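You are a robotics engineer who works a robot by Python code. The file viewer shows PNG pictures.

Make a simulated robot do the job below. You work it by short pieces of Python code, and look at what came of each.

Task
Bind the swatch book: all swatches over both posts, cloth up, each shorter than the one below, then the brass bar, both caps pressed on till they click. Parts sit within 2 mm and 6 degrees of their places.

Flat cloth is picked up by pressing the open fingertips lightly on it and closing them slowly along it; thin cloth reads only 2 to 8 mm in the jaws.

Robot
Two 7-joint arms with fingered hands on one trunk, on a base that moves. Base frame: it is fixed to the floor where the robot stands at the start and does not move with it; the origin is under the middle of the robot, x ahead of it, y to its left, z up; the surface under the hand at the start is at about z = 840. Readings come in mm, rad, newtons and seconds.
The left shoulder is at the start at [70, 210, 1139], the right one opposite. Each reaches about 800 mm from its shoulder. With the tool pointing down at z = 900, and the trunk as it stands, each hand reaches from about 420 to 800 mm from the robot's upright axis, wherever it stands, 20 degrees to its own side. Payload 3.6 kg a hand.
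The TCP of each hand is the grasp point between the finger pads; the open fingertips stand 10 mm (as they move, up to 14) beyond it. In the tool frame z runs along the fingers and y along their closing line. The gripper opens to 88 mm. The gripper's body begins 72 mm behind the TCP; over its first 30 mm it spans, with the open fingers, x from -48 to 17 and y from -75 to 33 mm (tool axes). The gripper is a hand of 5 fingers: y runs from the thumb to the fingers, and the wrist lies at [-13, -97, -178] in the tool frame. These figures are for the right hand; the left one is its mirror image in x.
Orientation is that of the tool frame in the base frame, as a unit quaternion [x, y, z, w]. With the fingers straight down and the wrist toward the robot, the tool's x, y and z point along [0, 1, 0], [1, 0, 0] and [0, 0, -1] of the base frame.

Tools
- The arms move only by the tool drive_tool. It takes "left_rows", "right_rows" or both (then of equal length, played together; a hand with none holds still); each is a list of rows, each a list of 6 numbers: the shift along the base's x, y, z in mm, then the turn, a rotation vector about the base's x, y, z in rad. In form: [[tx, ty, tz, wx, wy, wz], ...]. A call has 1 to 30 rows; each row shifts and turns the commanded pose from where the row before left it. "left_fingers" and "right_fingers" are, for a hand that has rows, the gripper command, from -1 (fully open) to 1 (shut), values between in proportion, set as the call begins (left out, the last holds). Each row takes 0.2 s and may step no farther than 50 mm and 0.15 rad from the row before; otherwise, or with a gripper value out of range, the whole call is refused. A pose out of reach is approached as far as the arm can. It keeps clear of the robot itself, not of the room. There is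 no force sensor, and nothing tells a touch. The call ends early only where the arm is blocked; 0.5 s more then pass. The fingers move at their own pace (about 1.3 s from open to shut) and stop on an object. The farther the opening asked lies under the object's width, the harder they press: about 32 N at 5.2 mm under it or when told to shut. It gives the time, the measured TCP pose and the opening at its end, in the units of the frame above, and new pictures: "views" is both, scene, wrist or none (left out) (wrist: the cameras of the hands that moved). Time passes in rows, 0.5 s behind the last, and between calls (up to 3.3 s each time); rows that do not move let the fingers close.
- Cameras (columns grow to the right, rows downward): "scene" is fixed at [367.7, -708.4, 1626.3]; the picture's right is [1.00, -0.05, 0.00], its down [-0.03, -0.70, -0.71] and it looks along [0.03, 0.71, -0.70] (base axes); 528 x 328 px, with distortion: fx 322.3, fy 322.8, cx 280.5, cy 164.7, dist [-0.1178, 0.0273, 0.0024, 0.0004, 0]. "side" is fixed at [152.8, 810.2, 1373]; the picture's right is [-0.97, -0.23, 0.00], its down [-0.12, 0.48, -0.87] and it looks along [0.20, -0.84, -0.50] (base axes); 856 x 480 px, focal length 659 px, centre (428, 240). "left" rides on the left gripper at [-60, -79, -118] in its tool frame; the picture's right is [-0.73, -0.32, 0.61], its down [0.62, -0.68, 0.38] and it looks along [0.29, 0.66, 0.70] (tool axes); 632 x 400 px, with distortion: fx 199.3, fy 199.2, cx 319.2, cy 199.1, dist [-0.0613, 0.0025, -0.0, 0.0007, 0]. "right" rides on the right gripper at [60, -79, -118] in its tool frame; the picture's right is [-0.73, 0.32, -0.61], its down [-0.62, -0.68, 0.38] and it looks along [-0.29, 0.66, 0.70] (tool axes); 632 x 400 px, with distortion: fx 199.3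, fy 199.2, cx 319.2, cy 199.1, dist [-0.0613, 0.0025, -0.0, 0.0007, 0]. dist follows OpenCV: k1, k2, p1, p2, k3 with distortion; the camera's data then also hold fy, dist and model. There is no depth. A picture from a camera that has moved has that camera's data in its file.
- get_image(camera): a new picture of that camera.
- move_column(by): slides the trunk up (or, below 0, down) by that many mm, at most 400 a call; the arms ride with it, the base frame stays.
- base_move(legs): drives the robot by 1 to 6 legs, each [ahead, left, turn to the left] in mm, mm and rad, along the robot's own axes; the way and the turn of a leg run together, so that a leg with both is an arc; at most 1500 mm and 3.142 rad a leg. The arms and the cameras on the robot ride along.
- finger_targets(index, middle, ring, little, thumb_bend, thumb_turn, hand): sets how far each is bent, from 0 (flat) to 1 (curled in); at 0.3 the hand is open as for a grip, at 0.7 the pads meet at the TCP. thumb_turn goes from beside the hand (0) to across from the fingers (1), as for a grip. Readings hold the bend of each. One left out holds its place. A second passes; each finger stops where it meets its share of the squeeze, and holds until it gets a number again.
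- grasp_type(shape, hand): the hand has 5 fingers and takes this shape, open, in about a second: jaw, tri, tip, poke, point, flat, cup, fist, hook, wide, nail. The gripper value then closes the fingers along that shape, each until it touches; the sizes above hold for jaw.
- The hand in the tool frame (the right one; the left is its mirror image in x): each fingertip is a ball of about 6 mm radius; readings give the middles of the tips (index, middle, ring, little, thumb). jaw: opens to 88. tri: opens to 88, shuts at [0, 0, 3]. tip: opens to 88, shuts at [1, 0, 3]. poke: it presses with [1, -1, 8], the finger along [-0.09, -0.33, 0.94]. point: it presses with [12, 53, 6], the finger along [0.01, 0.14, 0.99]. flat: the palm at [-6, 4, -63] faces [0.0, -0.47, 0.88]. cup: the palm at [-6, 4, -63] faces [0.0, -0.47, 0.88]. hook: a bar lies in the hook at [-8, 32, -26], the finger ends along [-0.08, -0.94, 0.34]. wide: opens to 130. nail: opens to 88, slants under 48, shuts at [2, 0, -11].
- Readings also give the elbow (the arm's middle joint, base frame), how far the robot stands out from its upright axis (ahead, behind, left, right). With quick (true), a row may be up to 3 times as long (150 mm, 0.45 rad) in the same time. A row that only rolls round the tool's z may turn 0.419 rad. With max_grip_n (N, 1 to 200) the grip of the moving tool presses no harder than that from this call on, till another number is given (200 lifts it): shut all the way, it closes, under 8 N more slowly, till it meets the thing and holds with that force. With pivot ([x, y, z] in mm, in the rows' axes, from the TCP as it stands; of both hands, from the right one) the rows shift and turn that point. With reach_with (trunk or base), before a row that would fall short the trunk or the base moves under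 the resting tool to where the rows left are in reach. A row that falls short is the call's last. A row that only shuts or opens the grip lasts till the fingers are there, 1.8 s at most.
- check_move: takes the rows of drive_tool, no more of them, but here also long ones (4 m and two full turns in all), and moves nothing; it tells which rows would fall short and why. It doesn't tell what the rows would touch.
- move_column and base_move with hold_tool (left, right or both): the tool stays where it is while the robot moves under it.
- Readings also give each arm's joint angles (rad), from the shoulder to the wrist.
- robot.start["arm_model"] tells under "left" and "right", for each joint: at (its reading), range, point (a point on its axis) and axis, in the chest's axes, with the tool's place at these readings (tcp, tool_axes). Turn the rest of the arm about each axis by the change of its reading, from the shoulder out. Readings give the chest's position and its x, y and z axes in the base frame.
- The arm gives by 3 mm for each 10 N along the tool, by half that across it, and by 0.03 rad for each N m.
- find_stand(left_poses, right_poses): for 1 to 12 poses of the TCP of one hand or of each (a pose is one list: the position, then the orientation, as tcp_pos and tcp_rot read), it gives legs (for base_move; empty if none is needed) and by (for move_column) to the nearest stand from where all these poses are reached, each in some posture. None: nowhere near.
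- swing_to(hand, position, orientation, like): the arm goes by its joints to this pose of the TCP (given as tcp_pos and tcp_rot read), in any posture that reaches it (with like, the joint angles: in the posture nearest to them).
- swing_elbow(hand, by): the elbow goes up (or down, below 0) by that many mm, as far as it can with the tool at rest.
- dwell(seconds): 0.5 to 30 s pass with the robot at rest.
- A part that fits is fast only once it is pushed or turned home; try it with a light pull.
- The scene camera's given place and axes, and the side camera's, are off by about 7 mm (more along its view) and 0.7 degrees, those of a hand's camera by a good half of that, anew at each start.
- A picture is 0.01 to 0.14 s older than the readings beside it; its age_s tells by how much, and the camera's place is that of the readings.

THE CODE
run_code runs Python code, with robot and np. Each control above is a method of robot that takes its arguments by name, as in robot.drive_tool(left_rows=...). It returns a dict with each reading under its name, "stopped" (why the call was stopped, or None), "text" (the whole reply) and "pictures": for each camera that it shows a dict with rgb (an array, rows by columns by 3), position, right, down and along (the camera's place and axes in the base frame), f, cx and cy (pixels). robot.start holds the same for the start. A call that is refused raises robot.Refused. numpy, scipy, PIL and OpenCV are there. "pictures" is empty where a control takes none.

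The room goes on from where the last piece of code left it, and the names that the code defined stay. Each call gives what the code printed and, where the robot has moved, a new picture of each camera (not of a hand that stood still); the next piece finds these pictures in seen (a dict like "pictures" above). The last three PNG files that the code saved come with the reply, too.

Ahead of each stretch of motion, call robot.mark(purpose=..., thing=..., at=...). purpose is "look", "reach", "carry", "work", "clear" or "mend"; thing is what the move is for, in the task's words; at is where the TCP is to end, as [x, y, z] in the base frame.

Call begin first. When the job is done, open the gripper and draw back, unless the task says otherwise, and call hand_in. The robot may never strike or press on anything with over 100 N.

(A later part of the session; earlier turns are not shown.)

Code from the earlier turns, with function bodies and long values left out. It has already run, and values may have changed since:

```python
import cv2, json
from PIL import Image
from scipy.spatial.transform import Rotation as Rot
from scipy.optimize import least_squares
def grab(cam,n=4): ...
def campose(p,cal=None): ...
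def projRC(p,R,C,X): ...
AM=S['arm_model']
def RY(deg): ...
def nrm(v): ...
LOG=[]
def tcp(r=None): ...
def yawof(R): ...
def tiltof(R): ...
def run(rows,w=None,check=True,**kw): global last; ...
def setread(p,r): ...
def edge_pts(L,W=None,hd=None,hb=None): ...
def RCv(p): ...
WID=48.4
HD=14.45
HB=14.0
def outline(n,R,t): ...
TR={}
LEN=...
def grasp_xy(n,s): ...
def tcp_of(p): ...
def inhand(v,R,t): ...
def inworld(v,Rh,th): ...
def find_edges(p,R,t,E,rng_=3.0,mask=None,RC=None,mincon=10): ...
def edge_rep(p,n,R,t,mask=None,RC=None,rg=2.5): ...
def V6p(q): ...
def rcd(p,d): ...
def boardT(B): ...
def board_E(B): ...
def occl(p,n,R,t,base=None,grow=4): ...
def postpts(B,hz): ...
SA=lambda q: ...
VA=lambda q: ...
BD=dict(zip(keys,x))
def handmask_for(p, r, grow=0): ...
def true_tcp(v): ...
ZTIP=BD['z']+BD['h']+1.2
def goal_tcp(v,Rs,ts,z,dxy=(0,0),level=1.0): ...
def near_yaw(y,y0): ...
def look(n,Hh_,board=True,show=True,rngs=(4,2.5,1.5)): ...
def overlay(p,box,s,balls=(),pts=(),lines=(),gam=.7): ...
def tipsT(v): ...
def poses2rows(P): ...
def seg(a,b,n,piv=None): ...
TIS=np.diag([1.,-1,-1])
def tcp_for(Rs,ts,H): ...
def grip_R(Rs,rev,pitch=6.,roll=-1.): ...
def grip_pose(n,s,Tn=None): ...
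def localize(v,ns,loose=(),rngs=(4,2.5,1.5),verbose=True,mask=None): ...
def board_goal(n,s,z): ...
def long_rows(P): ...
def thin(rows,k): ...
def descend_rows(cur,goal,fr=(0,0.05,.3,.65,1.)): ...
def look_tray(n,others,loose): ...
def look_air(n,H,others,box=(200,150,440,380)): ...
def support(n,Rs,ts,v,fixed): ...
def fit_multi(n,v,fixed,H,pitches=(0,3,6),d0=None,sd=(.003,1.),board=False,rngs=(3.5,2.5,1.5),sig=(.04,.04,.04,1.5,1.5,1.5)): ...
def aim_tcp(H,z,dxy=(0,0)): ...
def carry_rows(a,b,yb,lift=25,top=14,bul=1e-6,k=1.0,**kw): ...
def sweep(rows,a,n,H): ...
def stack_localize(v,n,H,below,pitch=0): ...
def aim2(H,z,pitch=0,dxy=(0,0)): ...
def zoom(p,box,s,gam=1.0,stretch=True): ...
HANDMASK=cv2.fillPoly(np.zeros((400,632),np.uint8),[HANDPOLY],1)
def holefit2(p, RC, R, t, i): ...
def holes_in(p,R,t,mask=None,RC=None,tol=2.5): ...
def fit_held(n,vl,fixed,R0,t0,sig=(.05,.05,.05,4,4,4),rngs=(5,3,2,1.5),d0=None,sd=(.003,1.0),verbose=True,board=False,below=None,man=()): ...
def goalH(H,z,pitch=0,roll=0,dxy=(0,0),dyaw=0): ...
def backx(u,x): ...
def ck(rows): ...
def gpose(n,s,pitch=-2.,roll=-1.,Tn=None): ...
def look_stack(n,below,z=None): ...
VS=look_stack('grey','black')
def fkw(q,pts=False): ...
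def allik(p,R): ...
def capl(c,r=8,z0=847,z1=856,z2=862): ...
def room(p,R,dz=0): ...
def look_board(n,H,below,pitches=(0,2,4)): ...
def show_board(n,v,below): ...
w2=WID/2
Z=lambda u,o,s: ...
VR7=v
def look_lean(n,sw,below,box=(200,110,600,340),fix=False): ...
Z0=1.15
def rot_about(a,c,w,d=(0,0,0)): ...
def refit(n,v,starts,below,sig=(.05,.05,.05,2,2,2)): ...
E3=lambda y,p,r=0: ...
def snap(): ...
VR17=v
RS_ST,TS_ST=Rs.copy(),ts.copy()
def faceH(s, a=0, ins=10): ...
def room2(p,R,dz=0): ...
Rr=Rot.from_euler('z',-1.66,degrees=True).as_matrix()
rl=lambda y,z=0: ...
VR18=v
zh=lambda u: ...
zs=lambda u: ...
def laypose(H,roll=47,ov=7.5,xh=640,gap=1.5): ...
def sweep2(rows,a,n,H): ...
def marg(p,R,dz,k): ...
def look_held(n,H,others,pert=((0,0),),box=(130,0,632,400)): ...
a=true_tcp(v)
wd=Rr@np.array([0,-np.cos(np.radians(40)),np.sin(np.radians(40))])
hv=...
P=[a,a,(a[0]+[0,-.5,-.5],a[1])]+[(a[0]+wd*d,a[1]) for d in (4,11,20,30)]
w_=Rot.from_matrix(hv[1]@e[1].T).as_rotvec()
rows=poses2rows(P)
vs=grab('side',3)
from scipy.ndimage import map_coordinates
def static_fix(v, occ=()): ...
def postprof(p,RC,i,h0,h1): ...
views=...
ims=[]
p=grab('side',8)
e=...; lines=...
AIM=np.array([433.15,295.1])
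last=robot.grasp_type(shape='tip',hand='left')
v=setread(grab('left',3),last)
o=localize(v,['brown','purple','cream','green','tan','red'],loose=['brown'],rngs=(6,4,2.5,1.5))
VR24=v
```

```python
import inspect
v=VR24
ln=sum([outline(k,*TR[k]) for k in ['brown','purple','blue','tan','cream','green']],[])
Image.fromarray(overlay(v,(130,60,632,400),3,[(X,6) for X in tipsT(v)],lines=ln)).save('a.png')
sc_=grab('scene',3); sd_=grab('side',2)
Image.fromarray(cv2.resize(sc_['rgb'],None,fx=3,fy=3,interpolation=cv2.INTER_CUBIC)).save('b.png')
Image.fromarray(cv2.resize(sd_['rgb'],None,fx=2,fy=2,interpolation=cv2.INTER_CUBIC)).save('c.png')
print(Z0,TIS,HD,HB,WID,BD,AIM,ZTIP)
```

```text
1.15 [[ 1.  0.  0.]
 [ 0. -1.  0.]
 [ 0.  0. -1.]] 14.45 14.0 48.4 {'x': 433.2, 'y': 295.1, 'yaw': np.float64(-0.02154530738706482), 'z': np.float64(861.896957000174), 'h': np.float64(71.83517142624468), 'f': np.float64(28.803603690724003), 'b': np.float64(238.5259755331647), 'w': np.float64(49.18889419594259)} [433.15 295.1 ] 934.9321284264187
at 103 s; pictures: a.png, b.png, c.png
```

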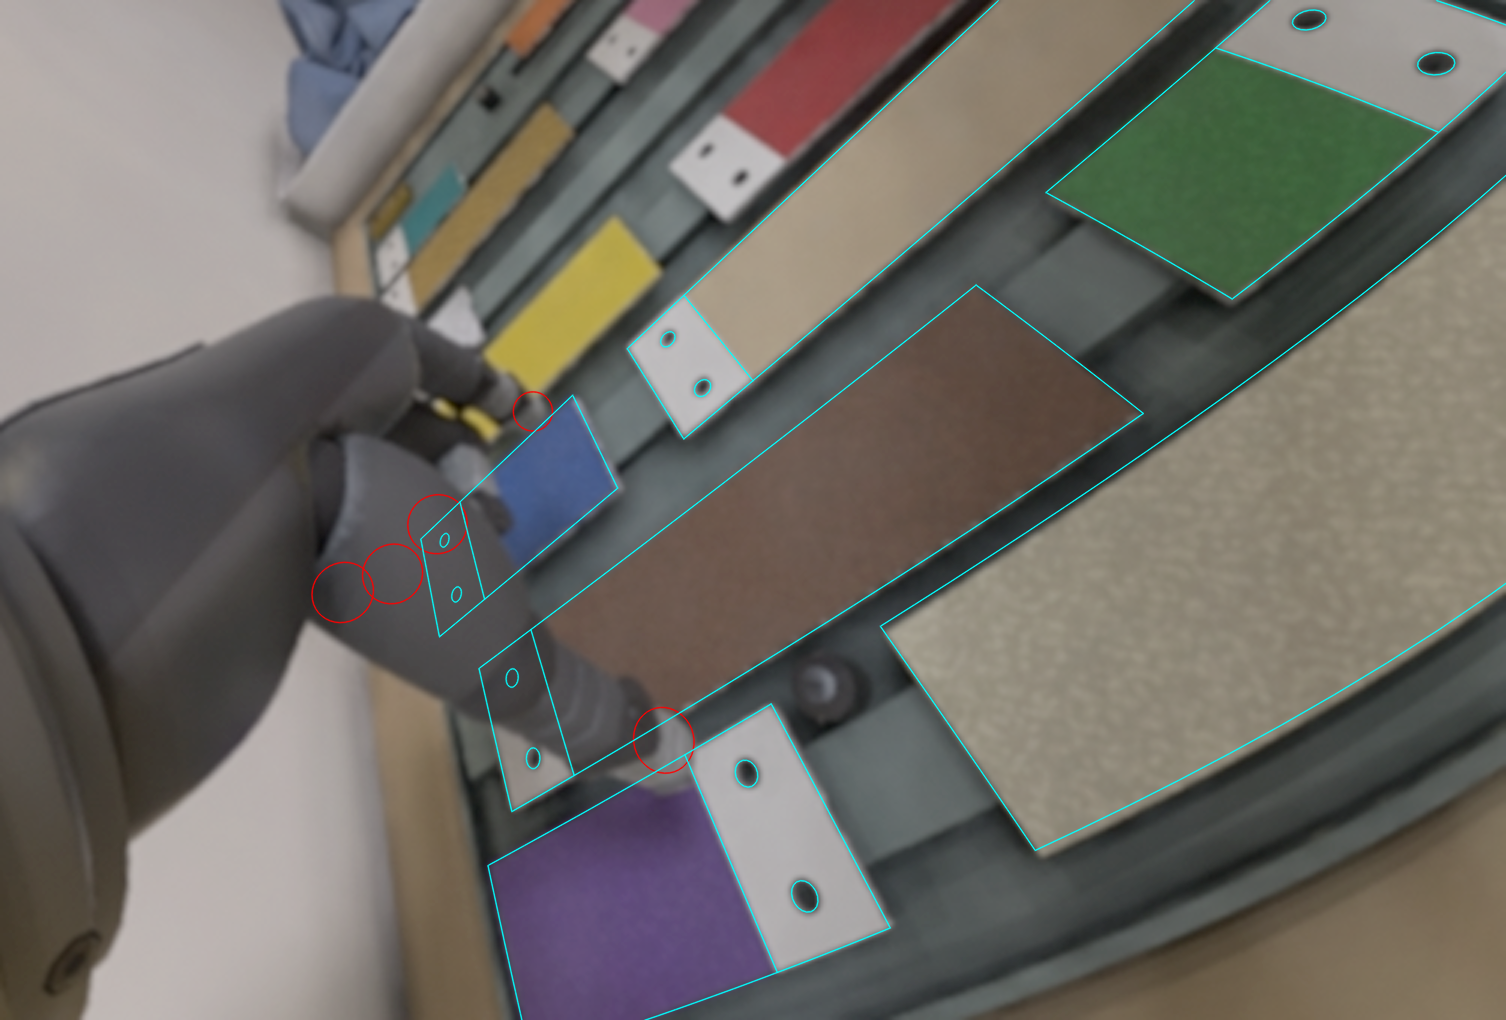

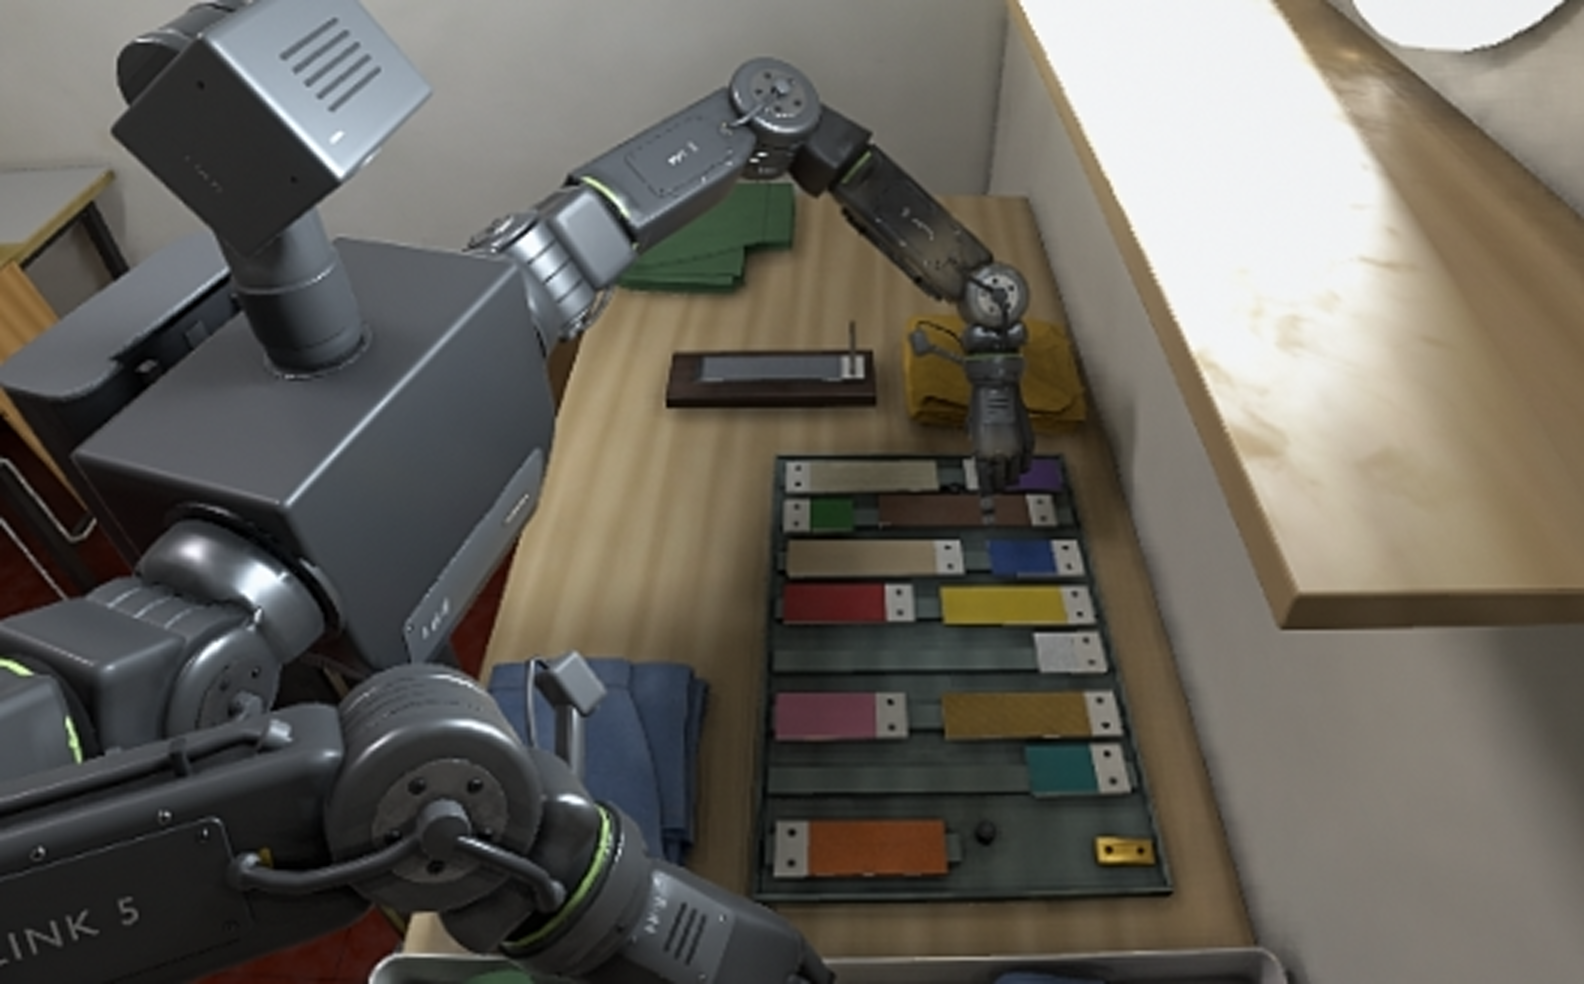

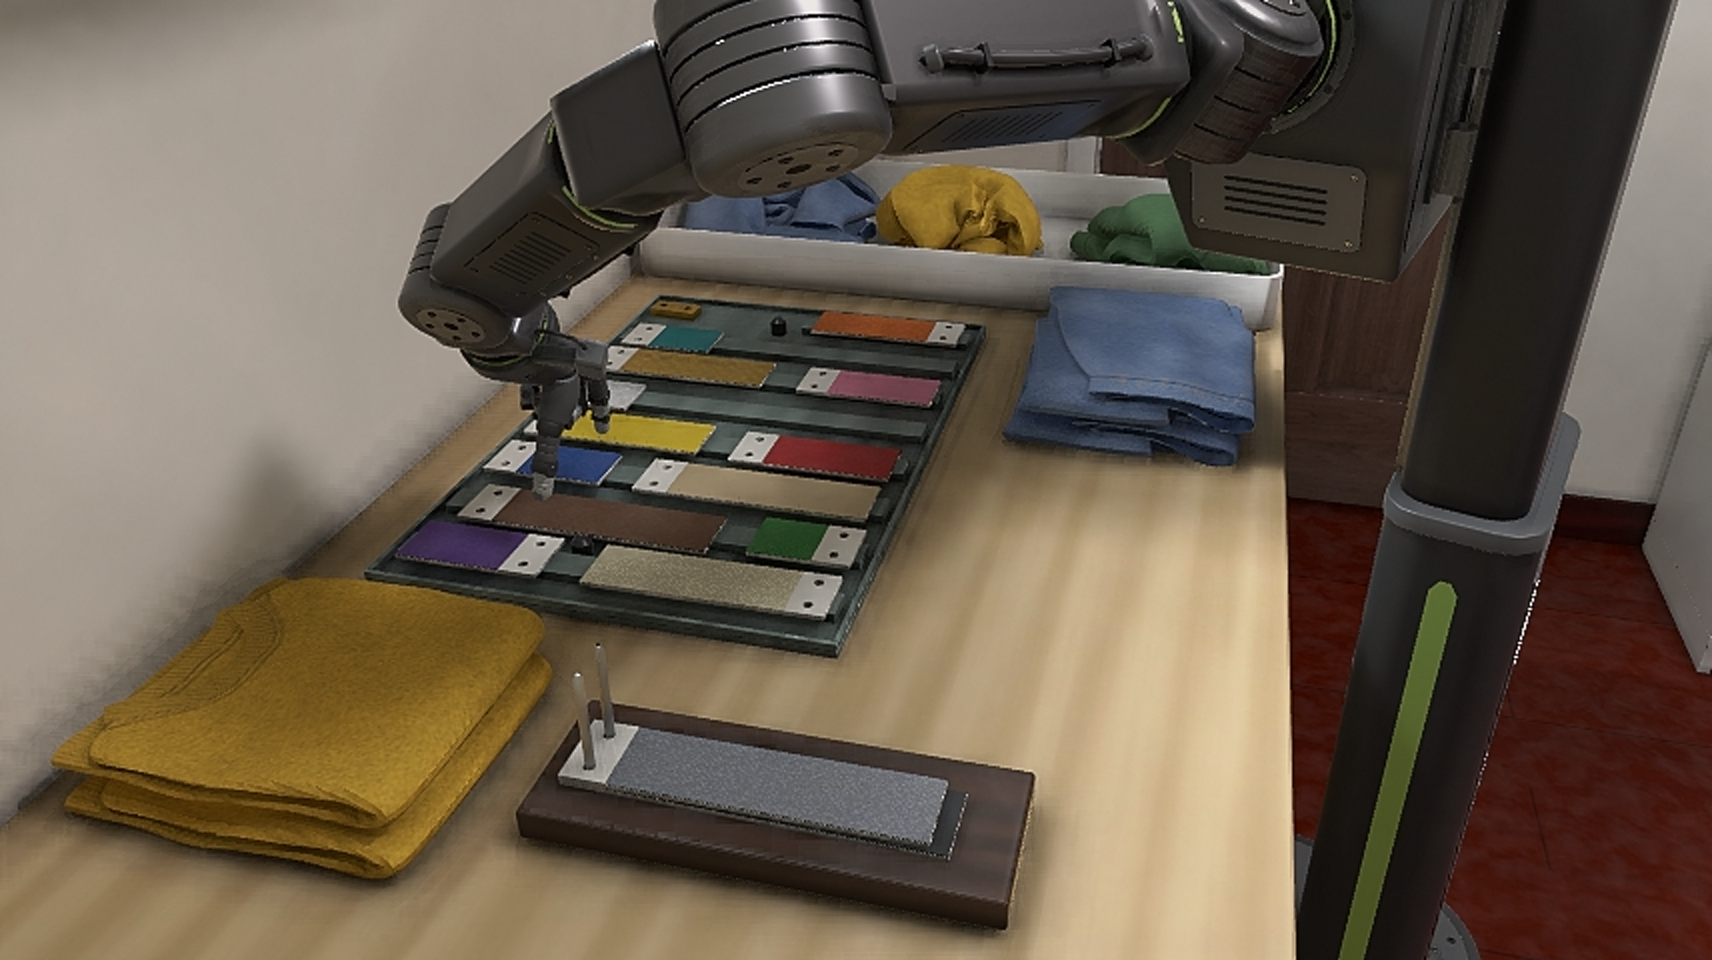

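```python
np.set_printoptions(precision=2,suppress=True,linewidth=200)
for i,r in enumerate(LOG):
    p,R=tcp(r); ft=np.array(r['left_fingertips'])
    print(i,r['t'],p.round(0),'%.0f'%yawof(R),np.degrees(tiltof(R))[:2].round(0),r['left_shape'],r['left_gripper_width'],ft[0],ft[4],np.array(r['left_joint angles']).round(1),round(r['chest position'][2]))
```

```text
0 2.0 [ 571. -215. 1083.] -18 [ 0. -0.] jaw 87.7 [-5.2 48.9  2.3] [  0.5 -50.7   1.7] [ 2.2  0.8 -1.9  1.9  1.4 -1.2  1.2] 1139
1 5.0 [ 463. -152.  925.] -92 [ 0. -0.] jaw 53.1 [-5.  32.4  3.6] [  0.5 -32.4   3. ] [ 1.8  1.2 -1.9  2.1  1.8 -0.8 -0.5] 1141
2 7.0 [ 472. -157.  875.] -92 [ 0. -0.] jaw 53.4 [-5.  32.4  3.6] [  0.5 -32.4   3. ] [ 1.7  1.1 -2.   2.   1.8 -0.7 -0.6] 1142
3 8.1 [ 474. -153.  860.] -92 [0. 0.] jaw 53.6 [-5.  32.4  3.6] [  0.5 -32.4   3. ] [ 1.6  1.1 -2.   2.   1.8 -0.7 -0.6] 1142
4 8.5 [ 475. -154.  861.] -92 [ 0. -0.] jaw 53.6 [-5.  32.4  3.6] [  0.5 -32.4   3. ] [ 1.6  1.1 -2.   2.   1.8 -0.7 -0.6] 1142
5 9.7 [ 475. -154.  861.] -92 [ 0. -0.] jaw 41.9 [-5.2 27.   3.9] [ -0.2 -28.8   3.3] [ 1.6  1.1 -2.   2.   1.8 -0.7 -0.6] 1142
6 11.7 [ 475. -155.  974.] -92 [0. 0.] jaw 43.4 [-5.2 27.   3.9] [  0.4 -31.2   1.8] [ 1.7  1.1 -2.   2.   1.8 -0.6 -0.6] 1253
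7 14.5 [362. 229. 963.] -93 [-0.  0.] jaw 43.4 [-5.2 27.   3.9] [  0.4 -31.2   1.8] [ 1.4  2.  -1.9  1.8  2.2 -1.2 -1.9] 1256
8 16.0 [362. 298. 944.] -93 [-2.  3.] jaw 43.1 [-5.2 27.   3.9] [  0.4 -31.2   1.8] [ 1.3  1.9 -1.9  1.4  2.4 -1.4 -2.1] 1254
9 17.3 [360. 296. 931.] -93 [-2.  3.] jaw 39.9 [-5.5 25.4  3.8] [  0.1 -27.2   1.6] [ 1.3  1.9 -1.9  1.4  2.4 -1.3 -2.2] 1254
10 19.3 [380. 300. 913.] -92 [  6. -17.] jaw 57.9 [-4.9 35.1  3.6] [  0.1 -36.1   1.7] [ 1.4  2.1 -2.   1.6  2.4 -0.9 -2.3] 1254
11 19.9 [380. 299. 912.] -92 [  7. -17.] jaw 57.9 [-4.9 35.1  3.6] [  0.1 -36.1   1.7] [ 1.4  2.1 -2.   1.6  2.4 -0.9 -2.3] 1254
12 21.3 [380. 298. 912.] -92 [  7. -17.] jaw 30.2 [-5.  20.3  2.6] [ -1.7 -21.6   2. ] [ 1.4  2.1 -2.   1.6  2.4 -0.9 -2.3] 1254
13 23.8 [378. 303. 879.] -95 [ 13. -19.] jaw 34.8 [-4.  23.1  2.8] [  0.4 -24.6   3.3] [ 1.4  2.  -2.1  1.6  2.3 -0.8 -2.3] 1254
14 24.9 [379. 302. 882.] -95 [ 13. -18.] jaw 67.1 [-3.2 34.4  4. ] [ -0.1 -38.6   2.7] [ 1.4  2.  -2.1  1.6  2.3 -0.8 -2.3] 1254
15 27.6 [478.  38. 872.] -91 [-1.  6.] jaw 71.5 [-5.6 41.5  3.6] [ -0.1 -42.    2.6] [ 1.1  1.4 -1.7  1.6  2.3 -0.8 -1.5] 1255
16 29.0 [478.  40. 860.] -92 [-1.  6.] jaw 51.3 [-4.7 32.5  3.6] [ -0.1 -32.    3.1] [ 1.1  1.4 -1.7  1.6  2.3 -0.8 -1.5] 1255
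17 29.6 [477.  38. 859.] -92 [-1.  6.] jaw 51.6 [-4.7 32.5  3.6] [ -0.1 -32.    3.1] [ 1.   1.4 -1.7  1.6  2.3 -0.8 -1.5] 1255
18 31.0 [477.  38. 859.] -92 [-1.  6.] jaw 40.9 [-5.1 27.   2.9] [ -1.  -27.7   2.6] [ 1.   1.4 -1.7  1.6  2.3 -0.8 -1.5] 1255
19 32.4 [478.  38. 895.] -92 [-1.  6.] jaw 40.4 [-5.1 27.   2.9] [ -0.2 -28.3   3.7] [ 1.1  1.4 -1.6  1.7  2.2 -0.9 -1.4] 1255
20 37.9 [428. 298. 945.] 88 [ 1. -0.] jaw 40.1 [-3.8 27.3  2.2] [ -0.2 -28.3   3.7] [ 0.9  1.8 -1.5  2.   0.9 -1.4  2.3] 1254
21 39.1 [425. 299. 942.] 88 [1. 8.] jaw 40.3 [-5.  28.4  4.2] [ -0.6 -27.4   1.8] [ 0.6  1.8 -1.2  1.9  1.  -1.4  2.2] 1256
22 40.4 [426. 295. 943.] 90 [ 3. 16.] jaw 40.0 [-5.4 28.9  3.2] [ -0.4 -27.8   2.7] [-0.2  1.8 -0.6  1.9  1.2 -1.4  2.2] 1254
23 41.7 [425. 295. 931.] 88 [ 3. 18.] jaw 40.0 [-5.4 28.9  3.2] [ -0.4 -27.8   2.7] [-0.3  1.8 -0.4  1.8  1.2 -1.4  2.2] 1253
24 43.4 [425. 295. 891.] 88 [ 3. 18.] jaw 40.0 [-5.4 28.9  3.2] [ -0.4 -27.8   2.7] [-0.7  1.8 -0.2  1.8  1.2 -1.3  2.3] 1252
25 45.8 [425. 295. 958.] 88 [ 3. 18.] jaw 57.2 [-4.7 34.3  2.9] [  0.2 -35.7   2.9] [-0.5  2.1 -0.5  1.9  1.4 -1.2  2.2] 1254
26 53.5 [ 515. -290.  884.] -91 [-1. -2.] jaw 52.7 [-5.4 30.7  3.1] [ -0.2 -31.7   3.3] [ 0.7  0.5 -0.8  1.6 -2.   1.1  2.5] 1254
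27 54.9 [ 515. -290.  857.] -92 [-2. -2.] jaw 52.7 [-5.4 30.7  3.1] [ -0.2 -31.7   3.3] [ 0.6  0.5 -0.8  1.5 -2.   1.1  2.4] 1254
28 55.6 [ 516. -290.  859.] -92 [-2. -2.] jaw 52.7 [-5.4 30.7  3.1] [ -0.2 -31.7   3.3] [ 0.6  0.5 -0.8  1.5 -2.   1.1  2.4] 1254
29 57.0 [ 516. -290.  859.] -92 [-2. -2.] jaw 40.1 [-4.4 27.1  3.9] [ -0.2 -28.9   3. ] [ 0.6  0.5 -0.8  1.5 -2.   1.1  2.4] 1254
30 58.4 [ 515. -290.  910.] -92 [-1. -0.] jaw 41.5 [-5.1 26.2  3. ] [  0.4 -30.5   2.9] [ 0.7  0.5 -0.8  1.6 -2.   1.2  2.5] 1254
31 62.7 [434. 292. 946.] -92 [-2.  5.] jaw 39.6 [-5.1 26.2  3. ] [ -0.2 -26.7   1.6] [ 0.1  1.7 -0.9  1.2 -0.4  1.4  0.9] 1254
32 64.3 [428. 288. 976.] -92 [-2.  2.] jaw 39.6 [-5.1 26.2  3. ] [ -0.2 -26.7   1.6] [ 0.1  1.9 -1.   1.3 -0.3  1.3  0.9] 1254
33 65.2 [427. 291. 976.] -92 [-2.  2.] tip 87.4 [ 0.  48.2  2.6] [ -0.1 -50.1   1. ] [ 0.1  1.9 -1.   1.3 -0.3  1.3  0.8] 1254
34 67.3 [428. 280. 950.] -63 [ 16. -31.] tip 61.8 [-0.3 35.   3.8] [  0.3 -35.1   3.2] [ 0.9  2.1 -1.9  1.9  0.4  0.4  0.1] 1254
35 68.2 [433. 280. 940.] -63 [ 16. -31.] tip 61.8 [-0.3 35.   3.8] [  0.3 -35.1   3.2] [ 1.   2.1 -1.9  1.9  0.4  0.3  0.1] 1254
36 69.6 [433. 280. 940.] -63 [ 16. -31.] tip 39.6 [-0.4 27.9  3. ] [  0.  -27.    2.1] [ 1.   2.1 -1.9  1.9  0.4  0.3  0.1] 1254
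37 71.2 [434. 285. 951.] -66 [ 3. -8.] tip 41.0 [-1.7 28.3  4.2] [  0.8 -26.6   2.7] [ 0.3  2.  -1.3  1.6  0.1  0.8  0.8] 1254
38 73.0 [435. 284. 951.] -67 [-3.  6.] tip 37.6 [-1.3 28.1  3.8] [  0.2 -26.1   2.5] [ 0.1  1.9 -1.1  1.3 -0.1  1.1  1.1] 1254
39 75.2 [438. 299. 944.] -90 [-0. -6.] tip 35.6 [ 1.  27.5  3.4] [ -4.  -25.4   2.3] [ 0.1  1.8 -1.1  1.3 -0.2  1.1  0.7] 1254
40 76.6 [439. 297. 944.] -94 [-1. -2.] tip 38.2 [-4.3 27.6  4.1] [  2.  -25.    2.1] [ 0.1  1.8 -1.   1.2 -0.3  1.3  0.8] 1253
41 77.8 [438. 300. 943.] -91 [-1. -1.] tip 41.2 [-2.8 30.9  4.2] [ -0.1 -24.8   2. ] [ 0.1  1.8 -1.   1.2 -0.3  1.2  0.8] 1253
42 79.4 [437. 298. 939.] -88 [-1. -0.] tip 42.8 [-2.8 30.9  4.2] [  3.4 -26.3   2.2] [ 0.1  1.8 -1.   1.2 -0.2  1.2  0.8] 1253
43 80.8 [439. 298. 930.] -91 [-0.  7.] tip 26.8 [ 0.2 20.   2.6] [  1.5 -10.8   1. ] [ 0.   1.6 -0.8  1.1 -0.5  1.4  1. ] 1255
44 82.7 [346. 332. 949.] -113 [ -6. -14.] tip 63.0 [-0.1 35.7  2.7] [  0.5 -36.7   3.6] [ 0.2  1.9 -1.4  1.3 -0.1  1.3  0. ] 1254
45 83.6 [346. 331. 949.] -113 [ -6. -14.] jaw 82.6 [-4.2 50.   2.1] [  0.2 -50.1   1.1] [ 0.2  1.9 -1.4  1.3 -0.1  1.3  0. ] 1254
46 84.9 [356. 327. 904.] -113 [ -6. -14.] jaw 54.2 [-5.  33.   4.2] [ -0.4 -33.3   2.7] [ 0.2  1.8 -1.4  1.3 -0.1  1.2  0. ] 1254
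47 87.7 [356. 326. 904.] -113 [ -6. -14.] jaw 0.1 [-5.   4.   3.5] [-1.3 -6.5  1.9] [ 0.2  1.8 -1.4  1.3 -0.1  1.2  0. ] 1254
48 91.9 [561.  30. 896.] -102 [ 41. -14.] jaw 0.1 [-6.3  3.3  4. ] [-1.3 -6.5  1.9] [-1.1  2.6  0.2  1.7 -1.3  0.5  2.4] 1255
49 93.4 [560.  31. 897.] -102 [ 41. -14.] jaw 0.1 [-5.1  3.4  4.1] [-1.3 -6.5  1.9] [-0.9  2.5  0.2  1.8 -1.2  0.6  2.3] 1195
50 94.9 [558.  32. 876.] -104 [ 39. -10.] jaw 0.1 [-5.1  3.4  4.1] [-1.3 -6.5  1.9] [-1.   2.4  0.3  1.7 -1.2  0.7  2.2] 1195
51 98.8 [564.  32. 902.] -91 [-1. -4.] jaw 9.9 [-5.2 11.6  4.5] [  0.1 -11.7   2.1] [-1.1  1.9  0.5  1.6 -0.6  0.8  1.5] 1197
52 99.7 [564.  32. 901.] -91 [-1. -4.] tip 77.4 [-0.6 48.7  3.2] [ -0.3 -49.6   1.3] [-1.1  1.9  0.5  1.6 -0.6  0.8  1.5] 1197
at 103 s; pictures: none, as the robot has not moved
```

```python
m=AM['left']; print(np.array(m['axis']),np.array(m['point']),m['at'],m['tcp'],sep='\n')
Cp=np.array(last['chest position']); Ca=np.array(last['chest axes']).T
print(fkw(np.array(last['left_joint angles']))[0],tcp()[0])
def Rtl(yaw,tx=0,ty=0): return Rot.from_rotvec(np.radians([tx,ty,0])).as_matrix()@RY(yaw)
for nm,p,R in [('pick',[560,40,860],Rtl(-92,-1,-2)),('high',[560,40,960],Rtl(-92,-1,-2)),('board hi',[365,296,950],Rtl(-91,-1,-2)),('board lo',[365,296,880],Rtl(-91,-1,-2)),('tan',[460,-24,860],Rtl(-92,-1,-2))]:
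    for dz in (0,60,100):
        print(nm,dz)
        for s_ in room2(np.array(p,float),R,dz): print('    ',s_)
```

```text
[[ 0.   -1.    0.  ]
 [-0.56  0.    0.83]
 [-0.61 -0.68 -0.41]
 [ 0.33  0.25 -0.91]
 [-0.51  0.86  0.05]
 [-0.73 -0.4  -0.55]
 [-0.6   0.    0.8 ]]
[[ 67.4 142.8   0.2]
 [ 67.4 210.7   0.2]
 [123.3 273.5  37.6]
 [274.9 400.1 127. ]
 [345.4 332.9 134.2]
 [446.  162.7 124.1]
 [479.3 162.7  80.3]]
[2.15793, 0.75102, -1.91812, 1.87396, 1.40499, -1.21562, 1.16064]
[543.5, 150.0, -53.3]
[560.96  33.19 904.29] [564.2  32.4 901.4]
pick 0
     k0 psi -0.70..0.00 best 0.07 q [-1.1  2.3 -0.   1.5  0.4  0.8  0.8] el [ 395.  145. 1271.]
     k1 psi -0.44..0.00 best 0.07 q [-1.1  2.3 -0.   1.5 -2.7 -0.8 -2.3] el [ 395.  145. 1271.]
     k2 psi -2.01..0.79 best 0.52 q [ 1.4  1.3 -1.9  1.5 -0.8  0.9  1.6] el [ 328.  234. 1171.]
     k3 psi -2.01..0.79 best 0.51 q [ 1.4  1.3 -1.9  1.5  2.3 -0.9 -1.6] el [ 328.  234. 1171.]
pick 60
     k2 psi -2.09..0.87 best 0.59 q [ 1.2  1.2 -1.9  1.3 -0.7  0.8  1.4] el [ 343.  217. 1144.]
     k3 psi -2.09..0.87 best 0.52 q [ 1.1  1.2 -1.7  1.3  2.3 -0.9 -1.7] el [ 336.  220. 1132.]
pick 100
     k2 psi -2.18..0.96 best 0.62 q [ 1.2  1.1 -1.9  1.2 -0.6  0.8  1.3] el [ 354.  199. 1125.]
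     k3 psi -2.18..0.96 best 0.52 q [ 0.8  1.1 -1.4  1.2  2.3 -0.9 -1.7] el [ 333.  208. 1095.]
high 0
     k0 psi -1.22..-0.17 best 0.45 q [-0.7  2.1  0.1  1.6 -0.2  0.9  1.3] el [ 336.  205. 1300.]
     k1 psi -1.22..-0.17 best 0.29 q [-0.9  1.9  0.5  1.6  2.5 -1.  -1.5] el [ 317.  239. 1246.]
     k2 psi -1.83..0.61 best 0.33 q [ 1.7  1.4 -1.9  1.6 -0.9  1.1  1.8] el [ 307.  251. 1199.]
     k3 psi -1.83..0.61 best 0.33 q [ 1.7  1.4 -1.9  1.6  2.2 -1.1 -1.3] el [ 307.  251. 1199.]
high 60
     k0 psi -1.05..-0.09 best 0.23 q [-0.9  2.2  0.   1.5  0.1  0.8  1. ] el [ 371.  171. 1289.]
     k1 psi -1.05..-0.09 best 0.15 q [-0.9  2.4 -0.2  1.5 -2.6 -0.8 -2.4] el [ 390.  130. 1307.]
     k2 psi -1.92..0.70 best 0.44 q [ 1.5  1.3 -1.9  1.5 -0.9  1.   1.7] el [ 317.  243. 1181.]
     k3 psi -1.92..0.70 best 0.44 q [ 1.5  1.3 -1.9  1.5  2.3 -1.  -1.5] el [ 317.  243. 1181.]
high 100
     k0 psi -0.70..0.00 best 0.07 q [-1.1  2.3 -0.   1.5  0.4  0.8  0.8] el [ 395.  145. 1271.]
     k1 psi -0.44..0.00 best 0.07 q [-1.1  2.3 -0.   1.5 -2.7 -0.8 -2.3] el [ 395.  145. 1271.]
     k2 psi -2.01..0.79 best 0.52 q [ 1.4  1.3 -1.9  1.5 -0.8  0.9  1.6] el [ 328.  234. 1171.]
     k3 psi -2.01..0.79 best 0.51 q [ 1.4  1.3 -1.9  1.5  2.3 -0.9 -1.6] el [ 328.  234. 1171.]
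board hi 0
     k0 psi -1.13..0.44 best 0.22 q [ 0.1  2.1 -1.3  1.5  0.   1.2  0.5] el [ 218.  258. 1333.]
     k1 psi -1.13..0.17 best 0.14 q [ 0.8  2.1 -1.5  1.5  2.7 -1.3 -2.2] el [ 146.  292. 1279.]
     k2 psi -0.09..0.44 best 0.15 q [2.7 0.9 2.  1.5 0.4 1.3 0.2] el [ 288.  219. 1344.]
     k3 psi 0.00..0.17 best 0.08 q [ 2.7  0.9  2.   1.5 -2.7 -1.3 -2.9] el [ 288.  219. 1344.]
board hi 60
     k0 psi -1.31..0.61 best 0.30 q [ 0.1  2.  -1.3  1.5  0.   1.1  0.5] el [ 230.  273. 1290.]
     k1 psi -1.31..0.09 best 0.21 q [ 1.   1.9 -1.7  1.5  2.6 -1.2 -2.3] el [ 158.  299. 1239.]
     k2 psi -0.17..0.61 best 0.26 q [2.7 1.1 2.1 1.5 0.4 1.2 0.2] el [ 284.  244. 1300.]
     k3 psi -0.09..0.09 best 0.09 q [ 2.7  1.1  2.1  1.5 -2.8 -1.2 -2.9] el [ 284.  244. 1300.]
board hi 100
     k0 psi -1.31..0.52 best 0.34 q [ 0.   1.9 -1.2  1.4 -0.   1.1  0.5] el [ 237.  279. 1258.]
     k1 psi -1.31..0.09 best 0.24 q [ 1.2  1.9 -2.   1.4  2.6 -1.2 -2.3] el [ 167.  301. 1211.]
     k2 psi -0.17..0.70 best 0.30 q [2.6 1.2 2.2 1.4 0.4 1.1 0.2] el [ 289.  253. 1267.]
     k3 psi -0.09..0.09 best 0.09 q [ 2.6  1.2  2.2  1.4 -2.8 -1.1 -2.9] el [ 289.  253. 1267.]
board lo 0
     k0 psi -1.31..0.61 best 0.31 q [ 0.   1.9 -1.3  1.4  0.   1.1  0.5] el [ 232.  275. 1282.]
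     k1 psi -1.31..0.09 best 0.22 q [ 1.   1.9 -1.8  1.4  2.6 -1.2 -2.3] el [ 160.  300. 1232.]
     k2 psi -0.17..0.61 best 0.27 q [2.7 1.1 2.1 1.4 0.4 1.1 0.2] el [ 285.  247. 1292.]
     k3 psi -0.09..0.09 best 0.09 q [ 2.7  1.1  2.1  1.4 -2.8 -1.1 -2.9] el [ 285.  247. 1292.]
board lo 60
     k0 psi -1.40..0.35 best 0.36 q [-0.   1.8 -1.2  1.3 -0.   1.1  0.5] el [ 242.  282. 1232.]
     k1 psi -1.40..0.09 best 0.26 q [ 1.4  1.8 -2.2  1.3  2.6 -1.2 -2.3] el [ 174.  300. 1188.]
     k2 psi -1.40..0.70 best 0.29 q [2.5 1.3 2.3 1.3 0.3 1.1 0.3] el [ 279.  264. 1240.]
     k3 psi -1.40..0.09 best 0.08 q [ 2.4  1.2  2.3  1.3 -2.8 -1.1 -2.9] el [ 291.  257. 1241.]
board lo 100
     k0 psi -0.70..0.00 best 0.36 q [-0.3  1.7 -0.9  1.2 -0.   1.   0.4] el [ 248.  282. 1195.]
     k1 psi -0.70..0.00 best 0.06 q [-1.1  1.8 -0.5  1.2 -2.8 -1.1 -2.9] el [ 293.  260. 1203.]
     k2 psi -1.48..0.79 best 0.15 q [ 2.8  1.5  2.2  1.2 -0.   1.   0.4] el [ 248.  282. 1195.]
     k3 psi -1.48..-1.05 best 0.13 q [-1.   1.2  0.5  1.2  2.2 -1.3 -2.2] el [ 152.  292. 1117.]
tan 0
     k0 psi -1.05..-0.17 best 0.26 q [-0.9  2.2  0.   2.   0.1  0.3  0.9] el [ 361.  186. 1284.]
     k1 psi -1.05..-0.17 best 0.25 q [-0.9  2.3 -0.1  2.  -2.5 -0.4 -2.6] el [ 377.  154. 1303.]
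     k2 psi -2.09..0.79 best 0.54 q [ 0.3  1.4 -0.7  2.  -1.3  0.8  2.1] el [ 267.  265. 1130.]
     k3 psi -2.09..-1.13 best 0.54 q [ 0.3  1.4 -0.7  2.   1.8 -0.8 -1.1] el [ 267.  265. 1130.]
tan 60
     k2 psi -2.27..0.87 best 0.67 q [ 0.5  1.3 -1.   1.8 -1.3  0.7  2. ] el [ 281.  253. 1113.]
     k3 psi -2.27..-0.96 best 0.67 q [ 0.5  1.3 -1.   1.8  1.8 -0.7 -1.2] el [ 281.  253. 1113.]
tan 100
     k2 psi -2.36..0.96 best 0.78 q [ 0.6  1.3 -1.3  1.7 -1.2  0.6  1.8] el [ 295.  241. 1103.]
     k3 psi -2.36..-0.87 best 0.78 q [ 0.6  1.3 -1.3  1.7  1.9 -0.6 -1.3] el [ 295.  241. 1103.]
at 103 s; pictures: none, as the robot has not moved
```

```python
cur=true_tcp(VR24); print(cur[0])
Rs,ts=TR['brown']
gR=grip_R(Rot.from_euler('z',-1.5,degrees=True).as_matrix()@Rs,0,-2.,-0.5)
print(yawof(gR),np.degrees(tiltof(gR)))
gap=np.array([573.,71.7,858.7+13]); gp=gap-gR@np.array([0,-32.5,3.]); print(gp)
rows=descend_rows(cur,(gp,gR),fr=(0,0.1,.4,.75,1.))
print(np.array(rows))
print(ck(rows+[[0,0,-8,0,0,0],[0,-6.4,0,0,0,0],[0,3,-7,0,0,0],[0,0,40,0,0,0],[-60,40,50,0,0,0],[-70,100,10,0,0,0],[-70,110,0,0,0,0],[0,0,-80,0,0,0]]))
robot.mark(purpose='mend',thing='brown swatch',at=[float(x) for x in gp])
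run(rows,w=53)
v=VR25=look_tray('brown',['purple','blue','tan','cream','green'],('brown',))
print(tipsT(v))
```

```text
[561.72  31.63 902.66]
-93.7540277043111 [-0.63 -1.96 -0.  ]
[570.76  39.3  874.98]
[[ 4.52  3.84  0.   -0.    0.01 -0.02]
 [ 4.52  3.84 -2.77 -0.    0.01 -0.02]
 [ 0.    0.   -8.3   0.    0.    0.  ]
 [ 0.    0.   -9.69  0.    0.    0.  ]
 [ 0.    0.   -6.92  0.    0.    0.  ]]
OK
t 106.2 None [571.5  39.7 874.7] yaw -93.44 tilt [-0.87 -2.15] w 55.6 q [-1.13  2.05  0.42  1.44 -0.3   0.82  1.28] el [ 360.  203. 1231.] chest 1193.2
d [ 0.15  0.11 -0.02] [-0.92 -2.08  1.91] sd [0.1  0.13 0.11] true tcp [570.35  38.5  875.66] {'brown': (53, 0, [0.0, 0.2, -0.0]), 'purple': (98, 2, [0.1, 0.0, -0.0]), 'blue': (0, 0, [0.0, -0.0, 0.0]), 'tan': (136, 2, [-0.0, -0.2, 0.0]), 'cream': (92, 0, [-0.0, 0.3, 0.4]), 'green': (69, 2, [-0.0, -0.1, 0.0])}
tcp in swatch frame [-63.58  -4.4   16.96] tips [[-64.6, -37.0, 13.1], [-56.6, -0.9, 56.6], [-44.0, 1.4, 64.5], [-35.1, 2.3, 69.9], [-63.2, 29.0, 13.5]]
[[568.04   5.95 871.8 ]
 [577.45  41.76 915.31]
 [590.11  43.53 923.24]
 [599.08  44.11 928.55]
 [572.06  71.83 872.19]]
at 106 s; pictures: scene, left, side, a.png
```

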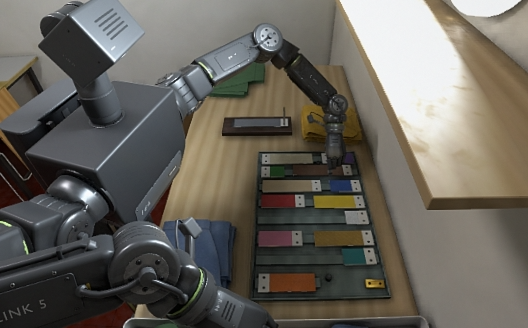

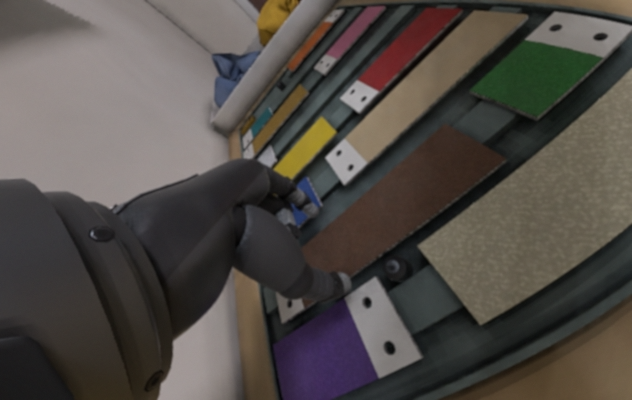

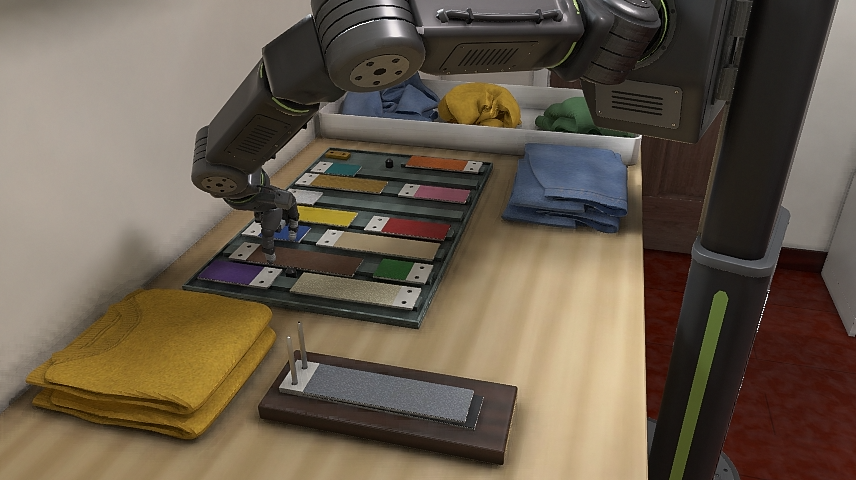

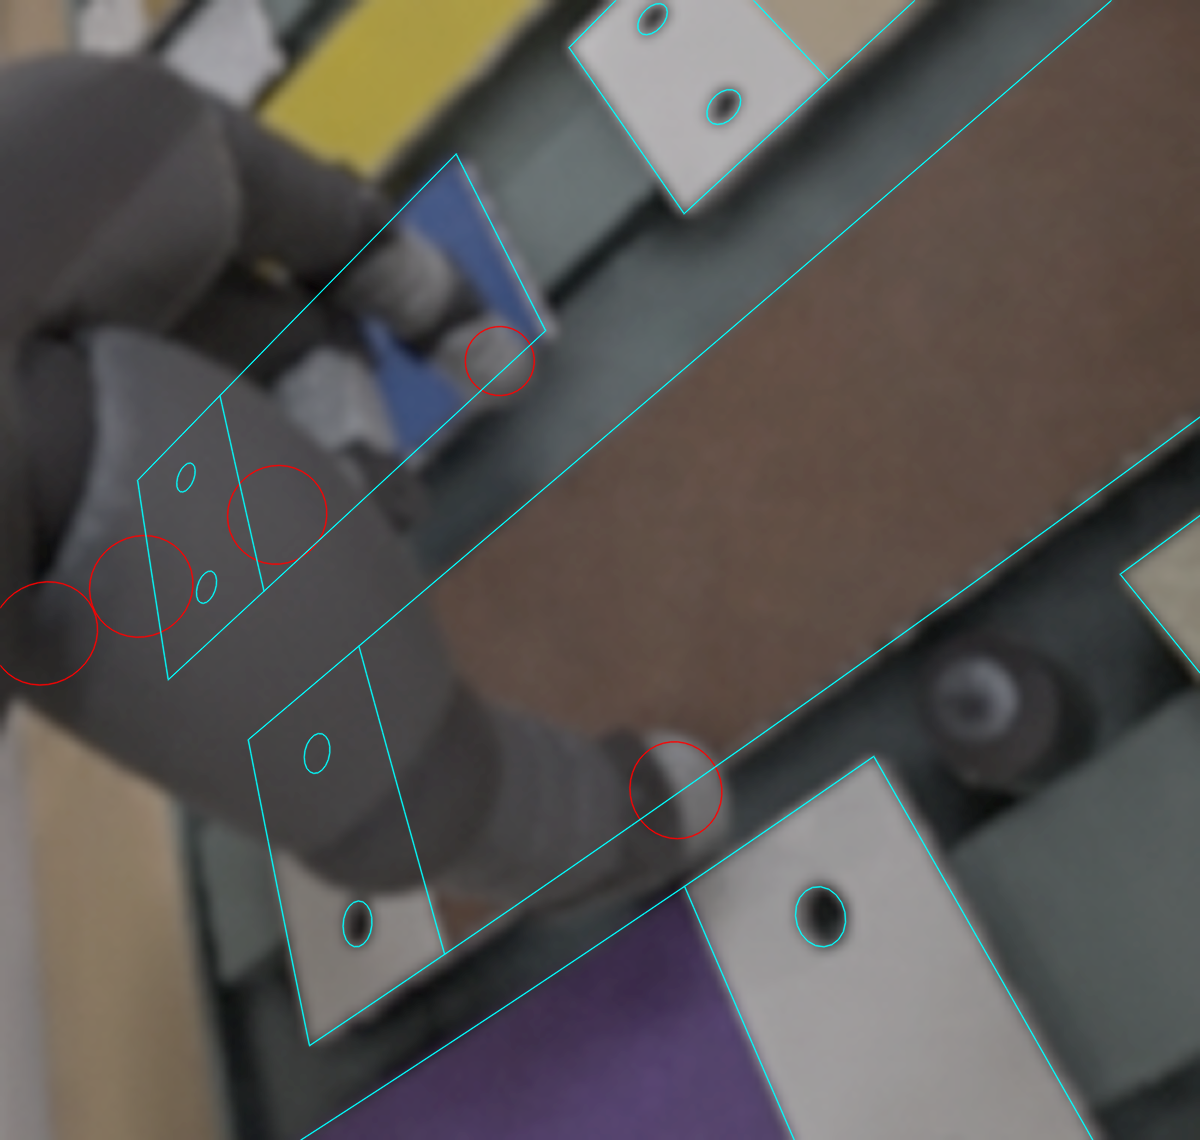

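```python
rows=[[0.3,0,-5,0,0,0],[0.3,0,-4.1,0,0,0],[0,0,0,0,0,0],[0,-3.2,0,0,0,-0.008],[0,-3.3,0,0,0,-0.008],[0,0,0,0,0,0],[0,3.0,0,0,0,-0.008]]
run(rows)
v=VR26=setread(grab('left',3),last)
Rs,ts=TR['brown']
Image.fromarray(overlay(v,(230,120,530,340),4,[(X,6) for X in tipsT(v)],lines=sum([outline(k,*TR[k]) for k in ['brown','purple','tan']],[]))).save('b.png')
o=localize(v,['purple','tan','cream','green'])
Image.fromarray(overlay(v,(230,120,530,340),4,[(X,6) for X in tipsT(v)],lines=sum([outline(k,*TR[k]) for k in ['brown','purple','tan']],[]))).save('b.png')
print(tipsT(v))
```

```text
t 108.2 None [571.6  36.7 865.6] yaw -94.93 tilt [-0.89 -2.03] w 55.3 q [-1.17  2.09  0.39  1.41 -0.21  0.81  1.19] el [ 366.  193. 1232.] chest 1194.5
d [0.34 0.2  0.05] [-2.07 -2.66  1.04] sd [0.1  0.14 0.12] true tcp [570.5   35.23 866.03] {'purple': (94, 2, [0.1, 0.3, -0.3]), 'tan': (114, 2, [-0.2, -0.2, -0.0]), 'cream': (88, 0, [-0.0, 0.1, 0.2]), 'green': (49, 0, [0.2, -0.2, -0.0])}
[[567.37   2.76 862.1 ]
 [577.66  38.23 905.69]
 [590.35  39.66 913.64]
 [599.33  39.99 918.96]
 [573.07  68.52 862.63]]
at 108 s; pictures: scene, left, side, b.png
```

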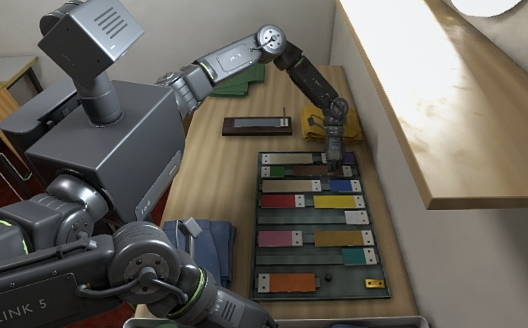

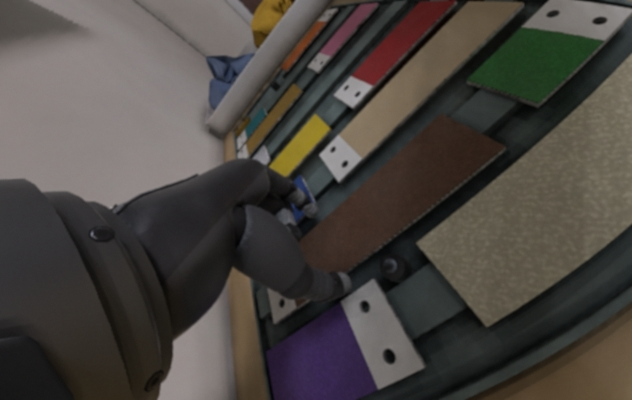

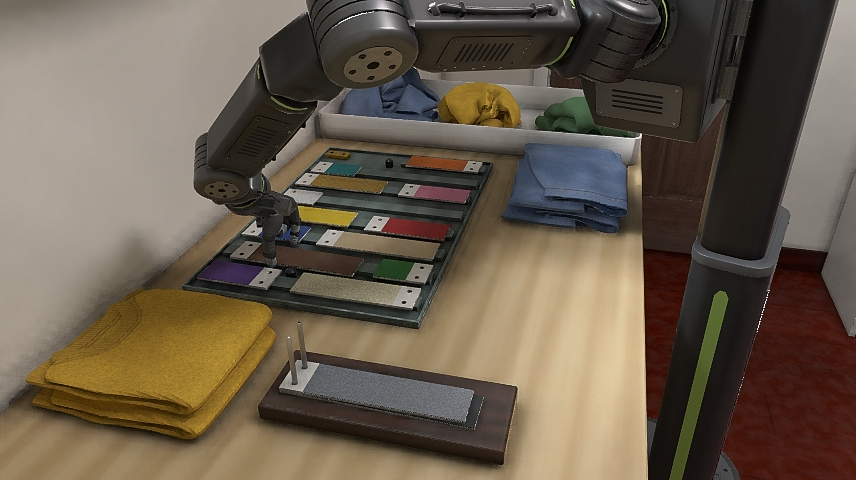

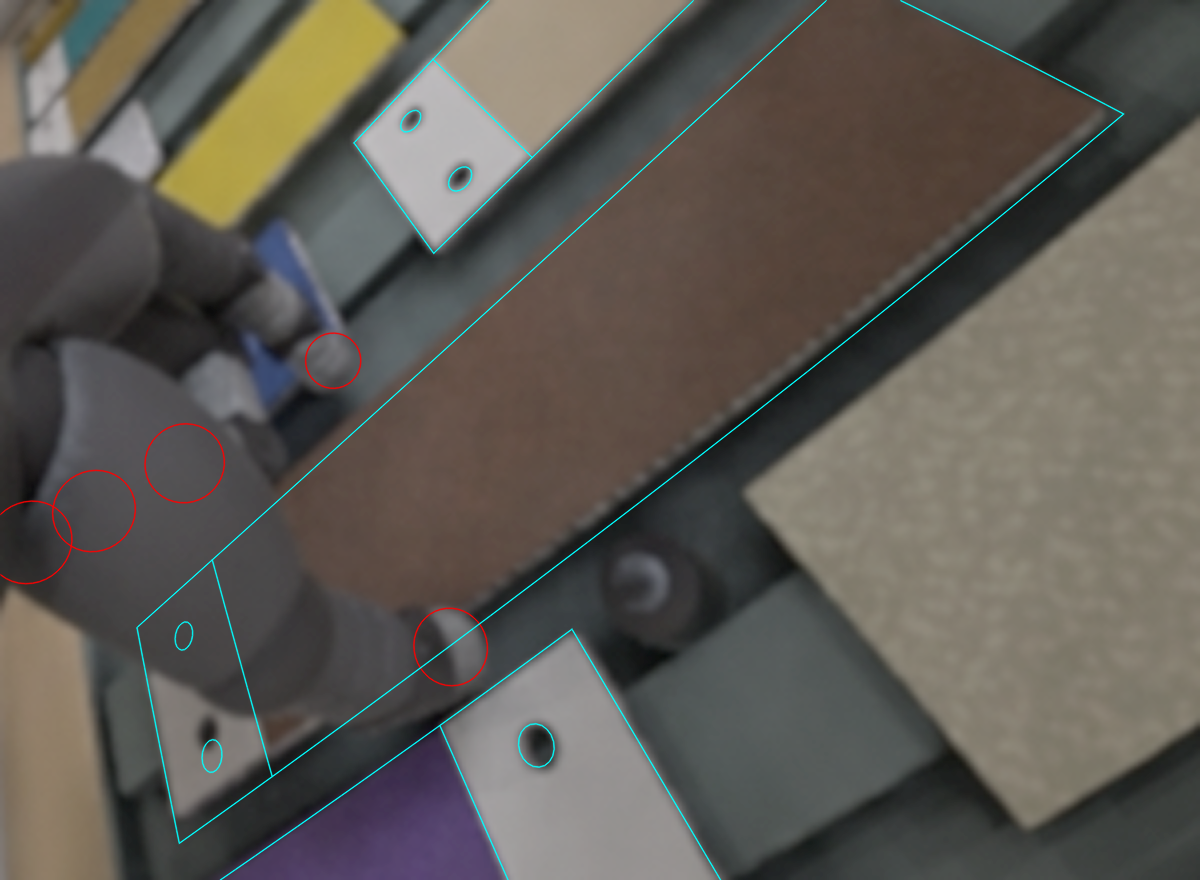

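```python
Rs,ts=TR['brown']; TR['brown']=(Rot.from_euler('z',-0.8,degrees=True).as_matrix()@Rs,ts+[0,-6,0])
o=localize(v,['brown','purple','tan','cream','green'],loose=('brown',),rngs=(5,3,2,1.5)); TR['brown']=o['brown']; print(TR['brown'][1],np.degrees(np.arctan2(TR['brown'][0][1,0],TR['brown'][0][0,0])))
v=VR26=look_tray('brown',['purple','tan','cream','green'],('brown',))
print(tipsT(v))
cur=true_tcp(v); g=gpose('brown',63,-2.,-0.7); print(g[0],yawof(g[1]),g[0]-cur[0])
rows=descend_rows(cur,g,fr=(0,.3,.7,1.)); print(ck(rows), ck(rows+[[0,0,-5,0,0,0]]))
```

```text
d [0.33 0.2  0.05] [-2.07 -2.64  1.05] sd [0.1  0.14 0.12] true tcp [570.51  35.25 866.04] {'brown': (29, 0, [-1.4, -6.1, 0.7]), 'purple': (94, 2, [0.1, 0.3, -0.2]), 'tan': (114, 2, [-0.2, -0.2, -0.0]), 'cream': (88, 0, [-0.0, 0.1, 0.2]), 'green': (49, 0, [0.2, -0.2, -0.0])}
[632.63  28.1  858.7 ] -2.319628696046063
d [0.33 0.2  0.04] [-2.09 -2.69  1.05] sd [0.1  0.14 0.12] true tcp [570.49  35.2  866.04] {'brown': (37, 0, [1.1, 7.4, 5.1]), 'purple': (94, 2, [0.1, 0.3, -0.3]), 'tan': (114, 2, [-0.2, -0.2, -0.0]), 'cream': (88, 0, [-0.0, 0.1, 0.2]), 'green': (49, 0, [0.2, -0.2, 0.0])}
tcp in swatch frame [-63.21   2.78   7.34] tips [[-67.9, -29.5, 3.4], [-55.9, 5.4, 47.0], [-43.2, 6.2, 54.9], [-34.2, 6.2, 60.3], [-59.0, 35.9, 3.9]]
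[[567.35   2.73 862.11]
 [577.64  38.2  905.7 ]
 [590.33  39.63 913.65]
 [599.31  39.96 918.97]
 [573.06  68.49 862.64]]
[569.68  30.65 859.85] -92.3318473934327 [-0.81 -4.56 -6.19]
OK OK
at 108 s; pictures: scene, side, a.png
```

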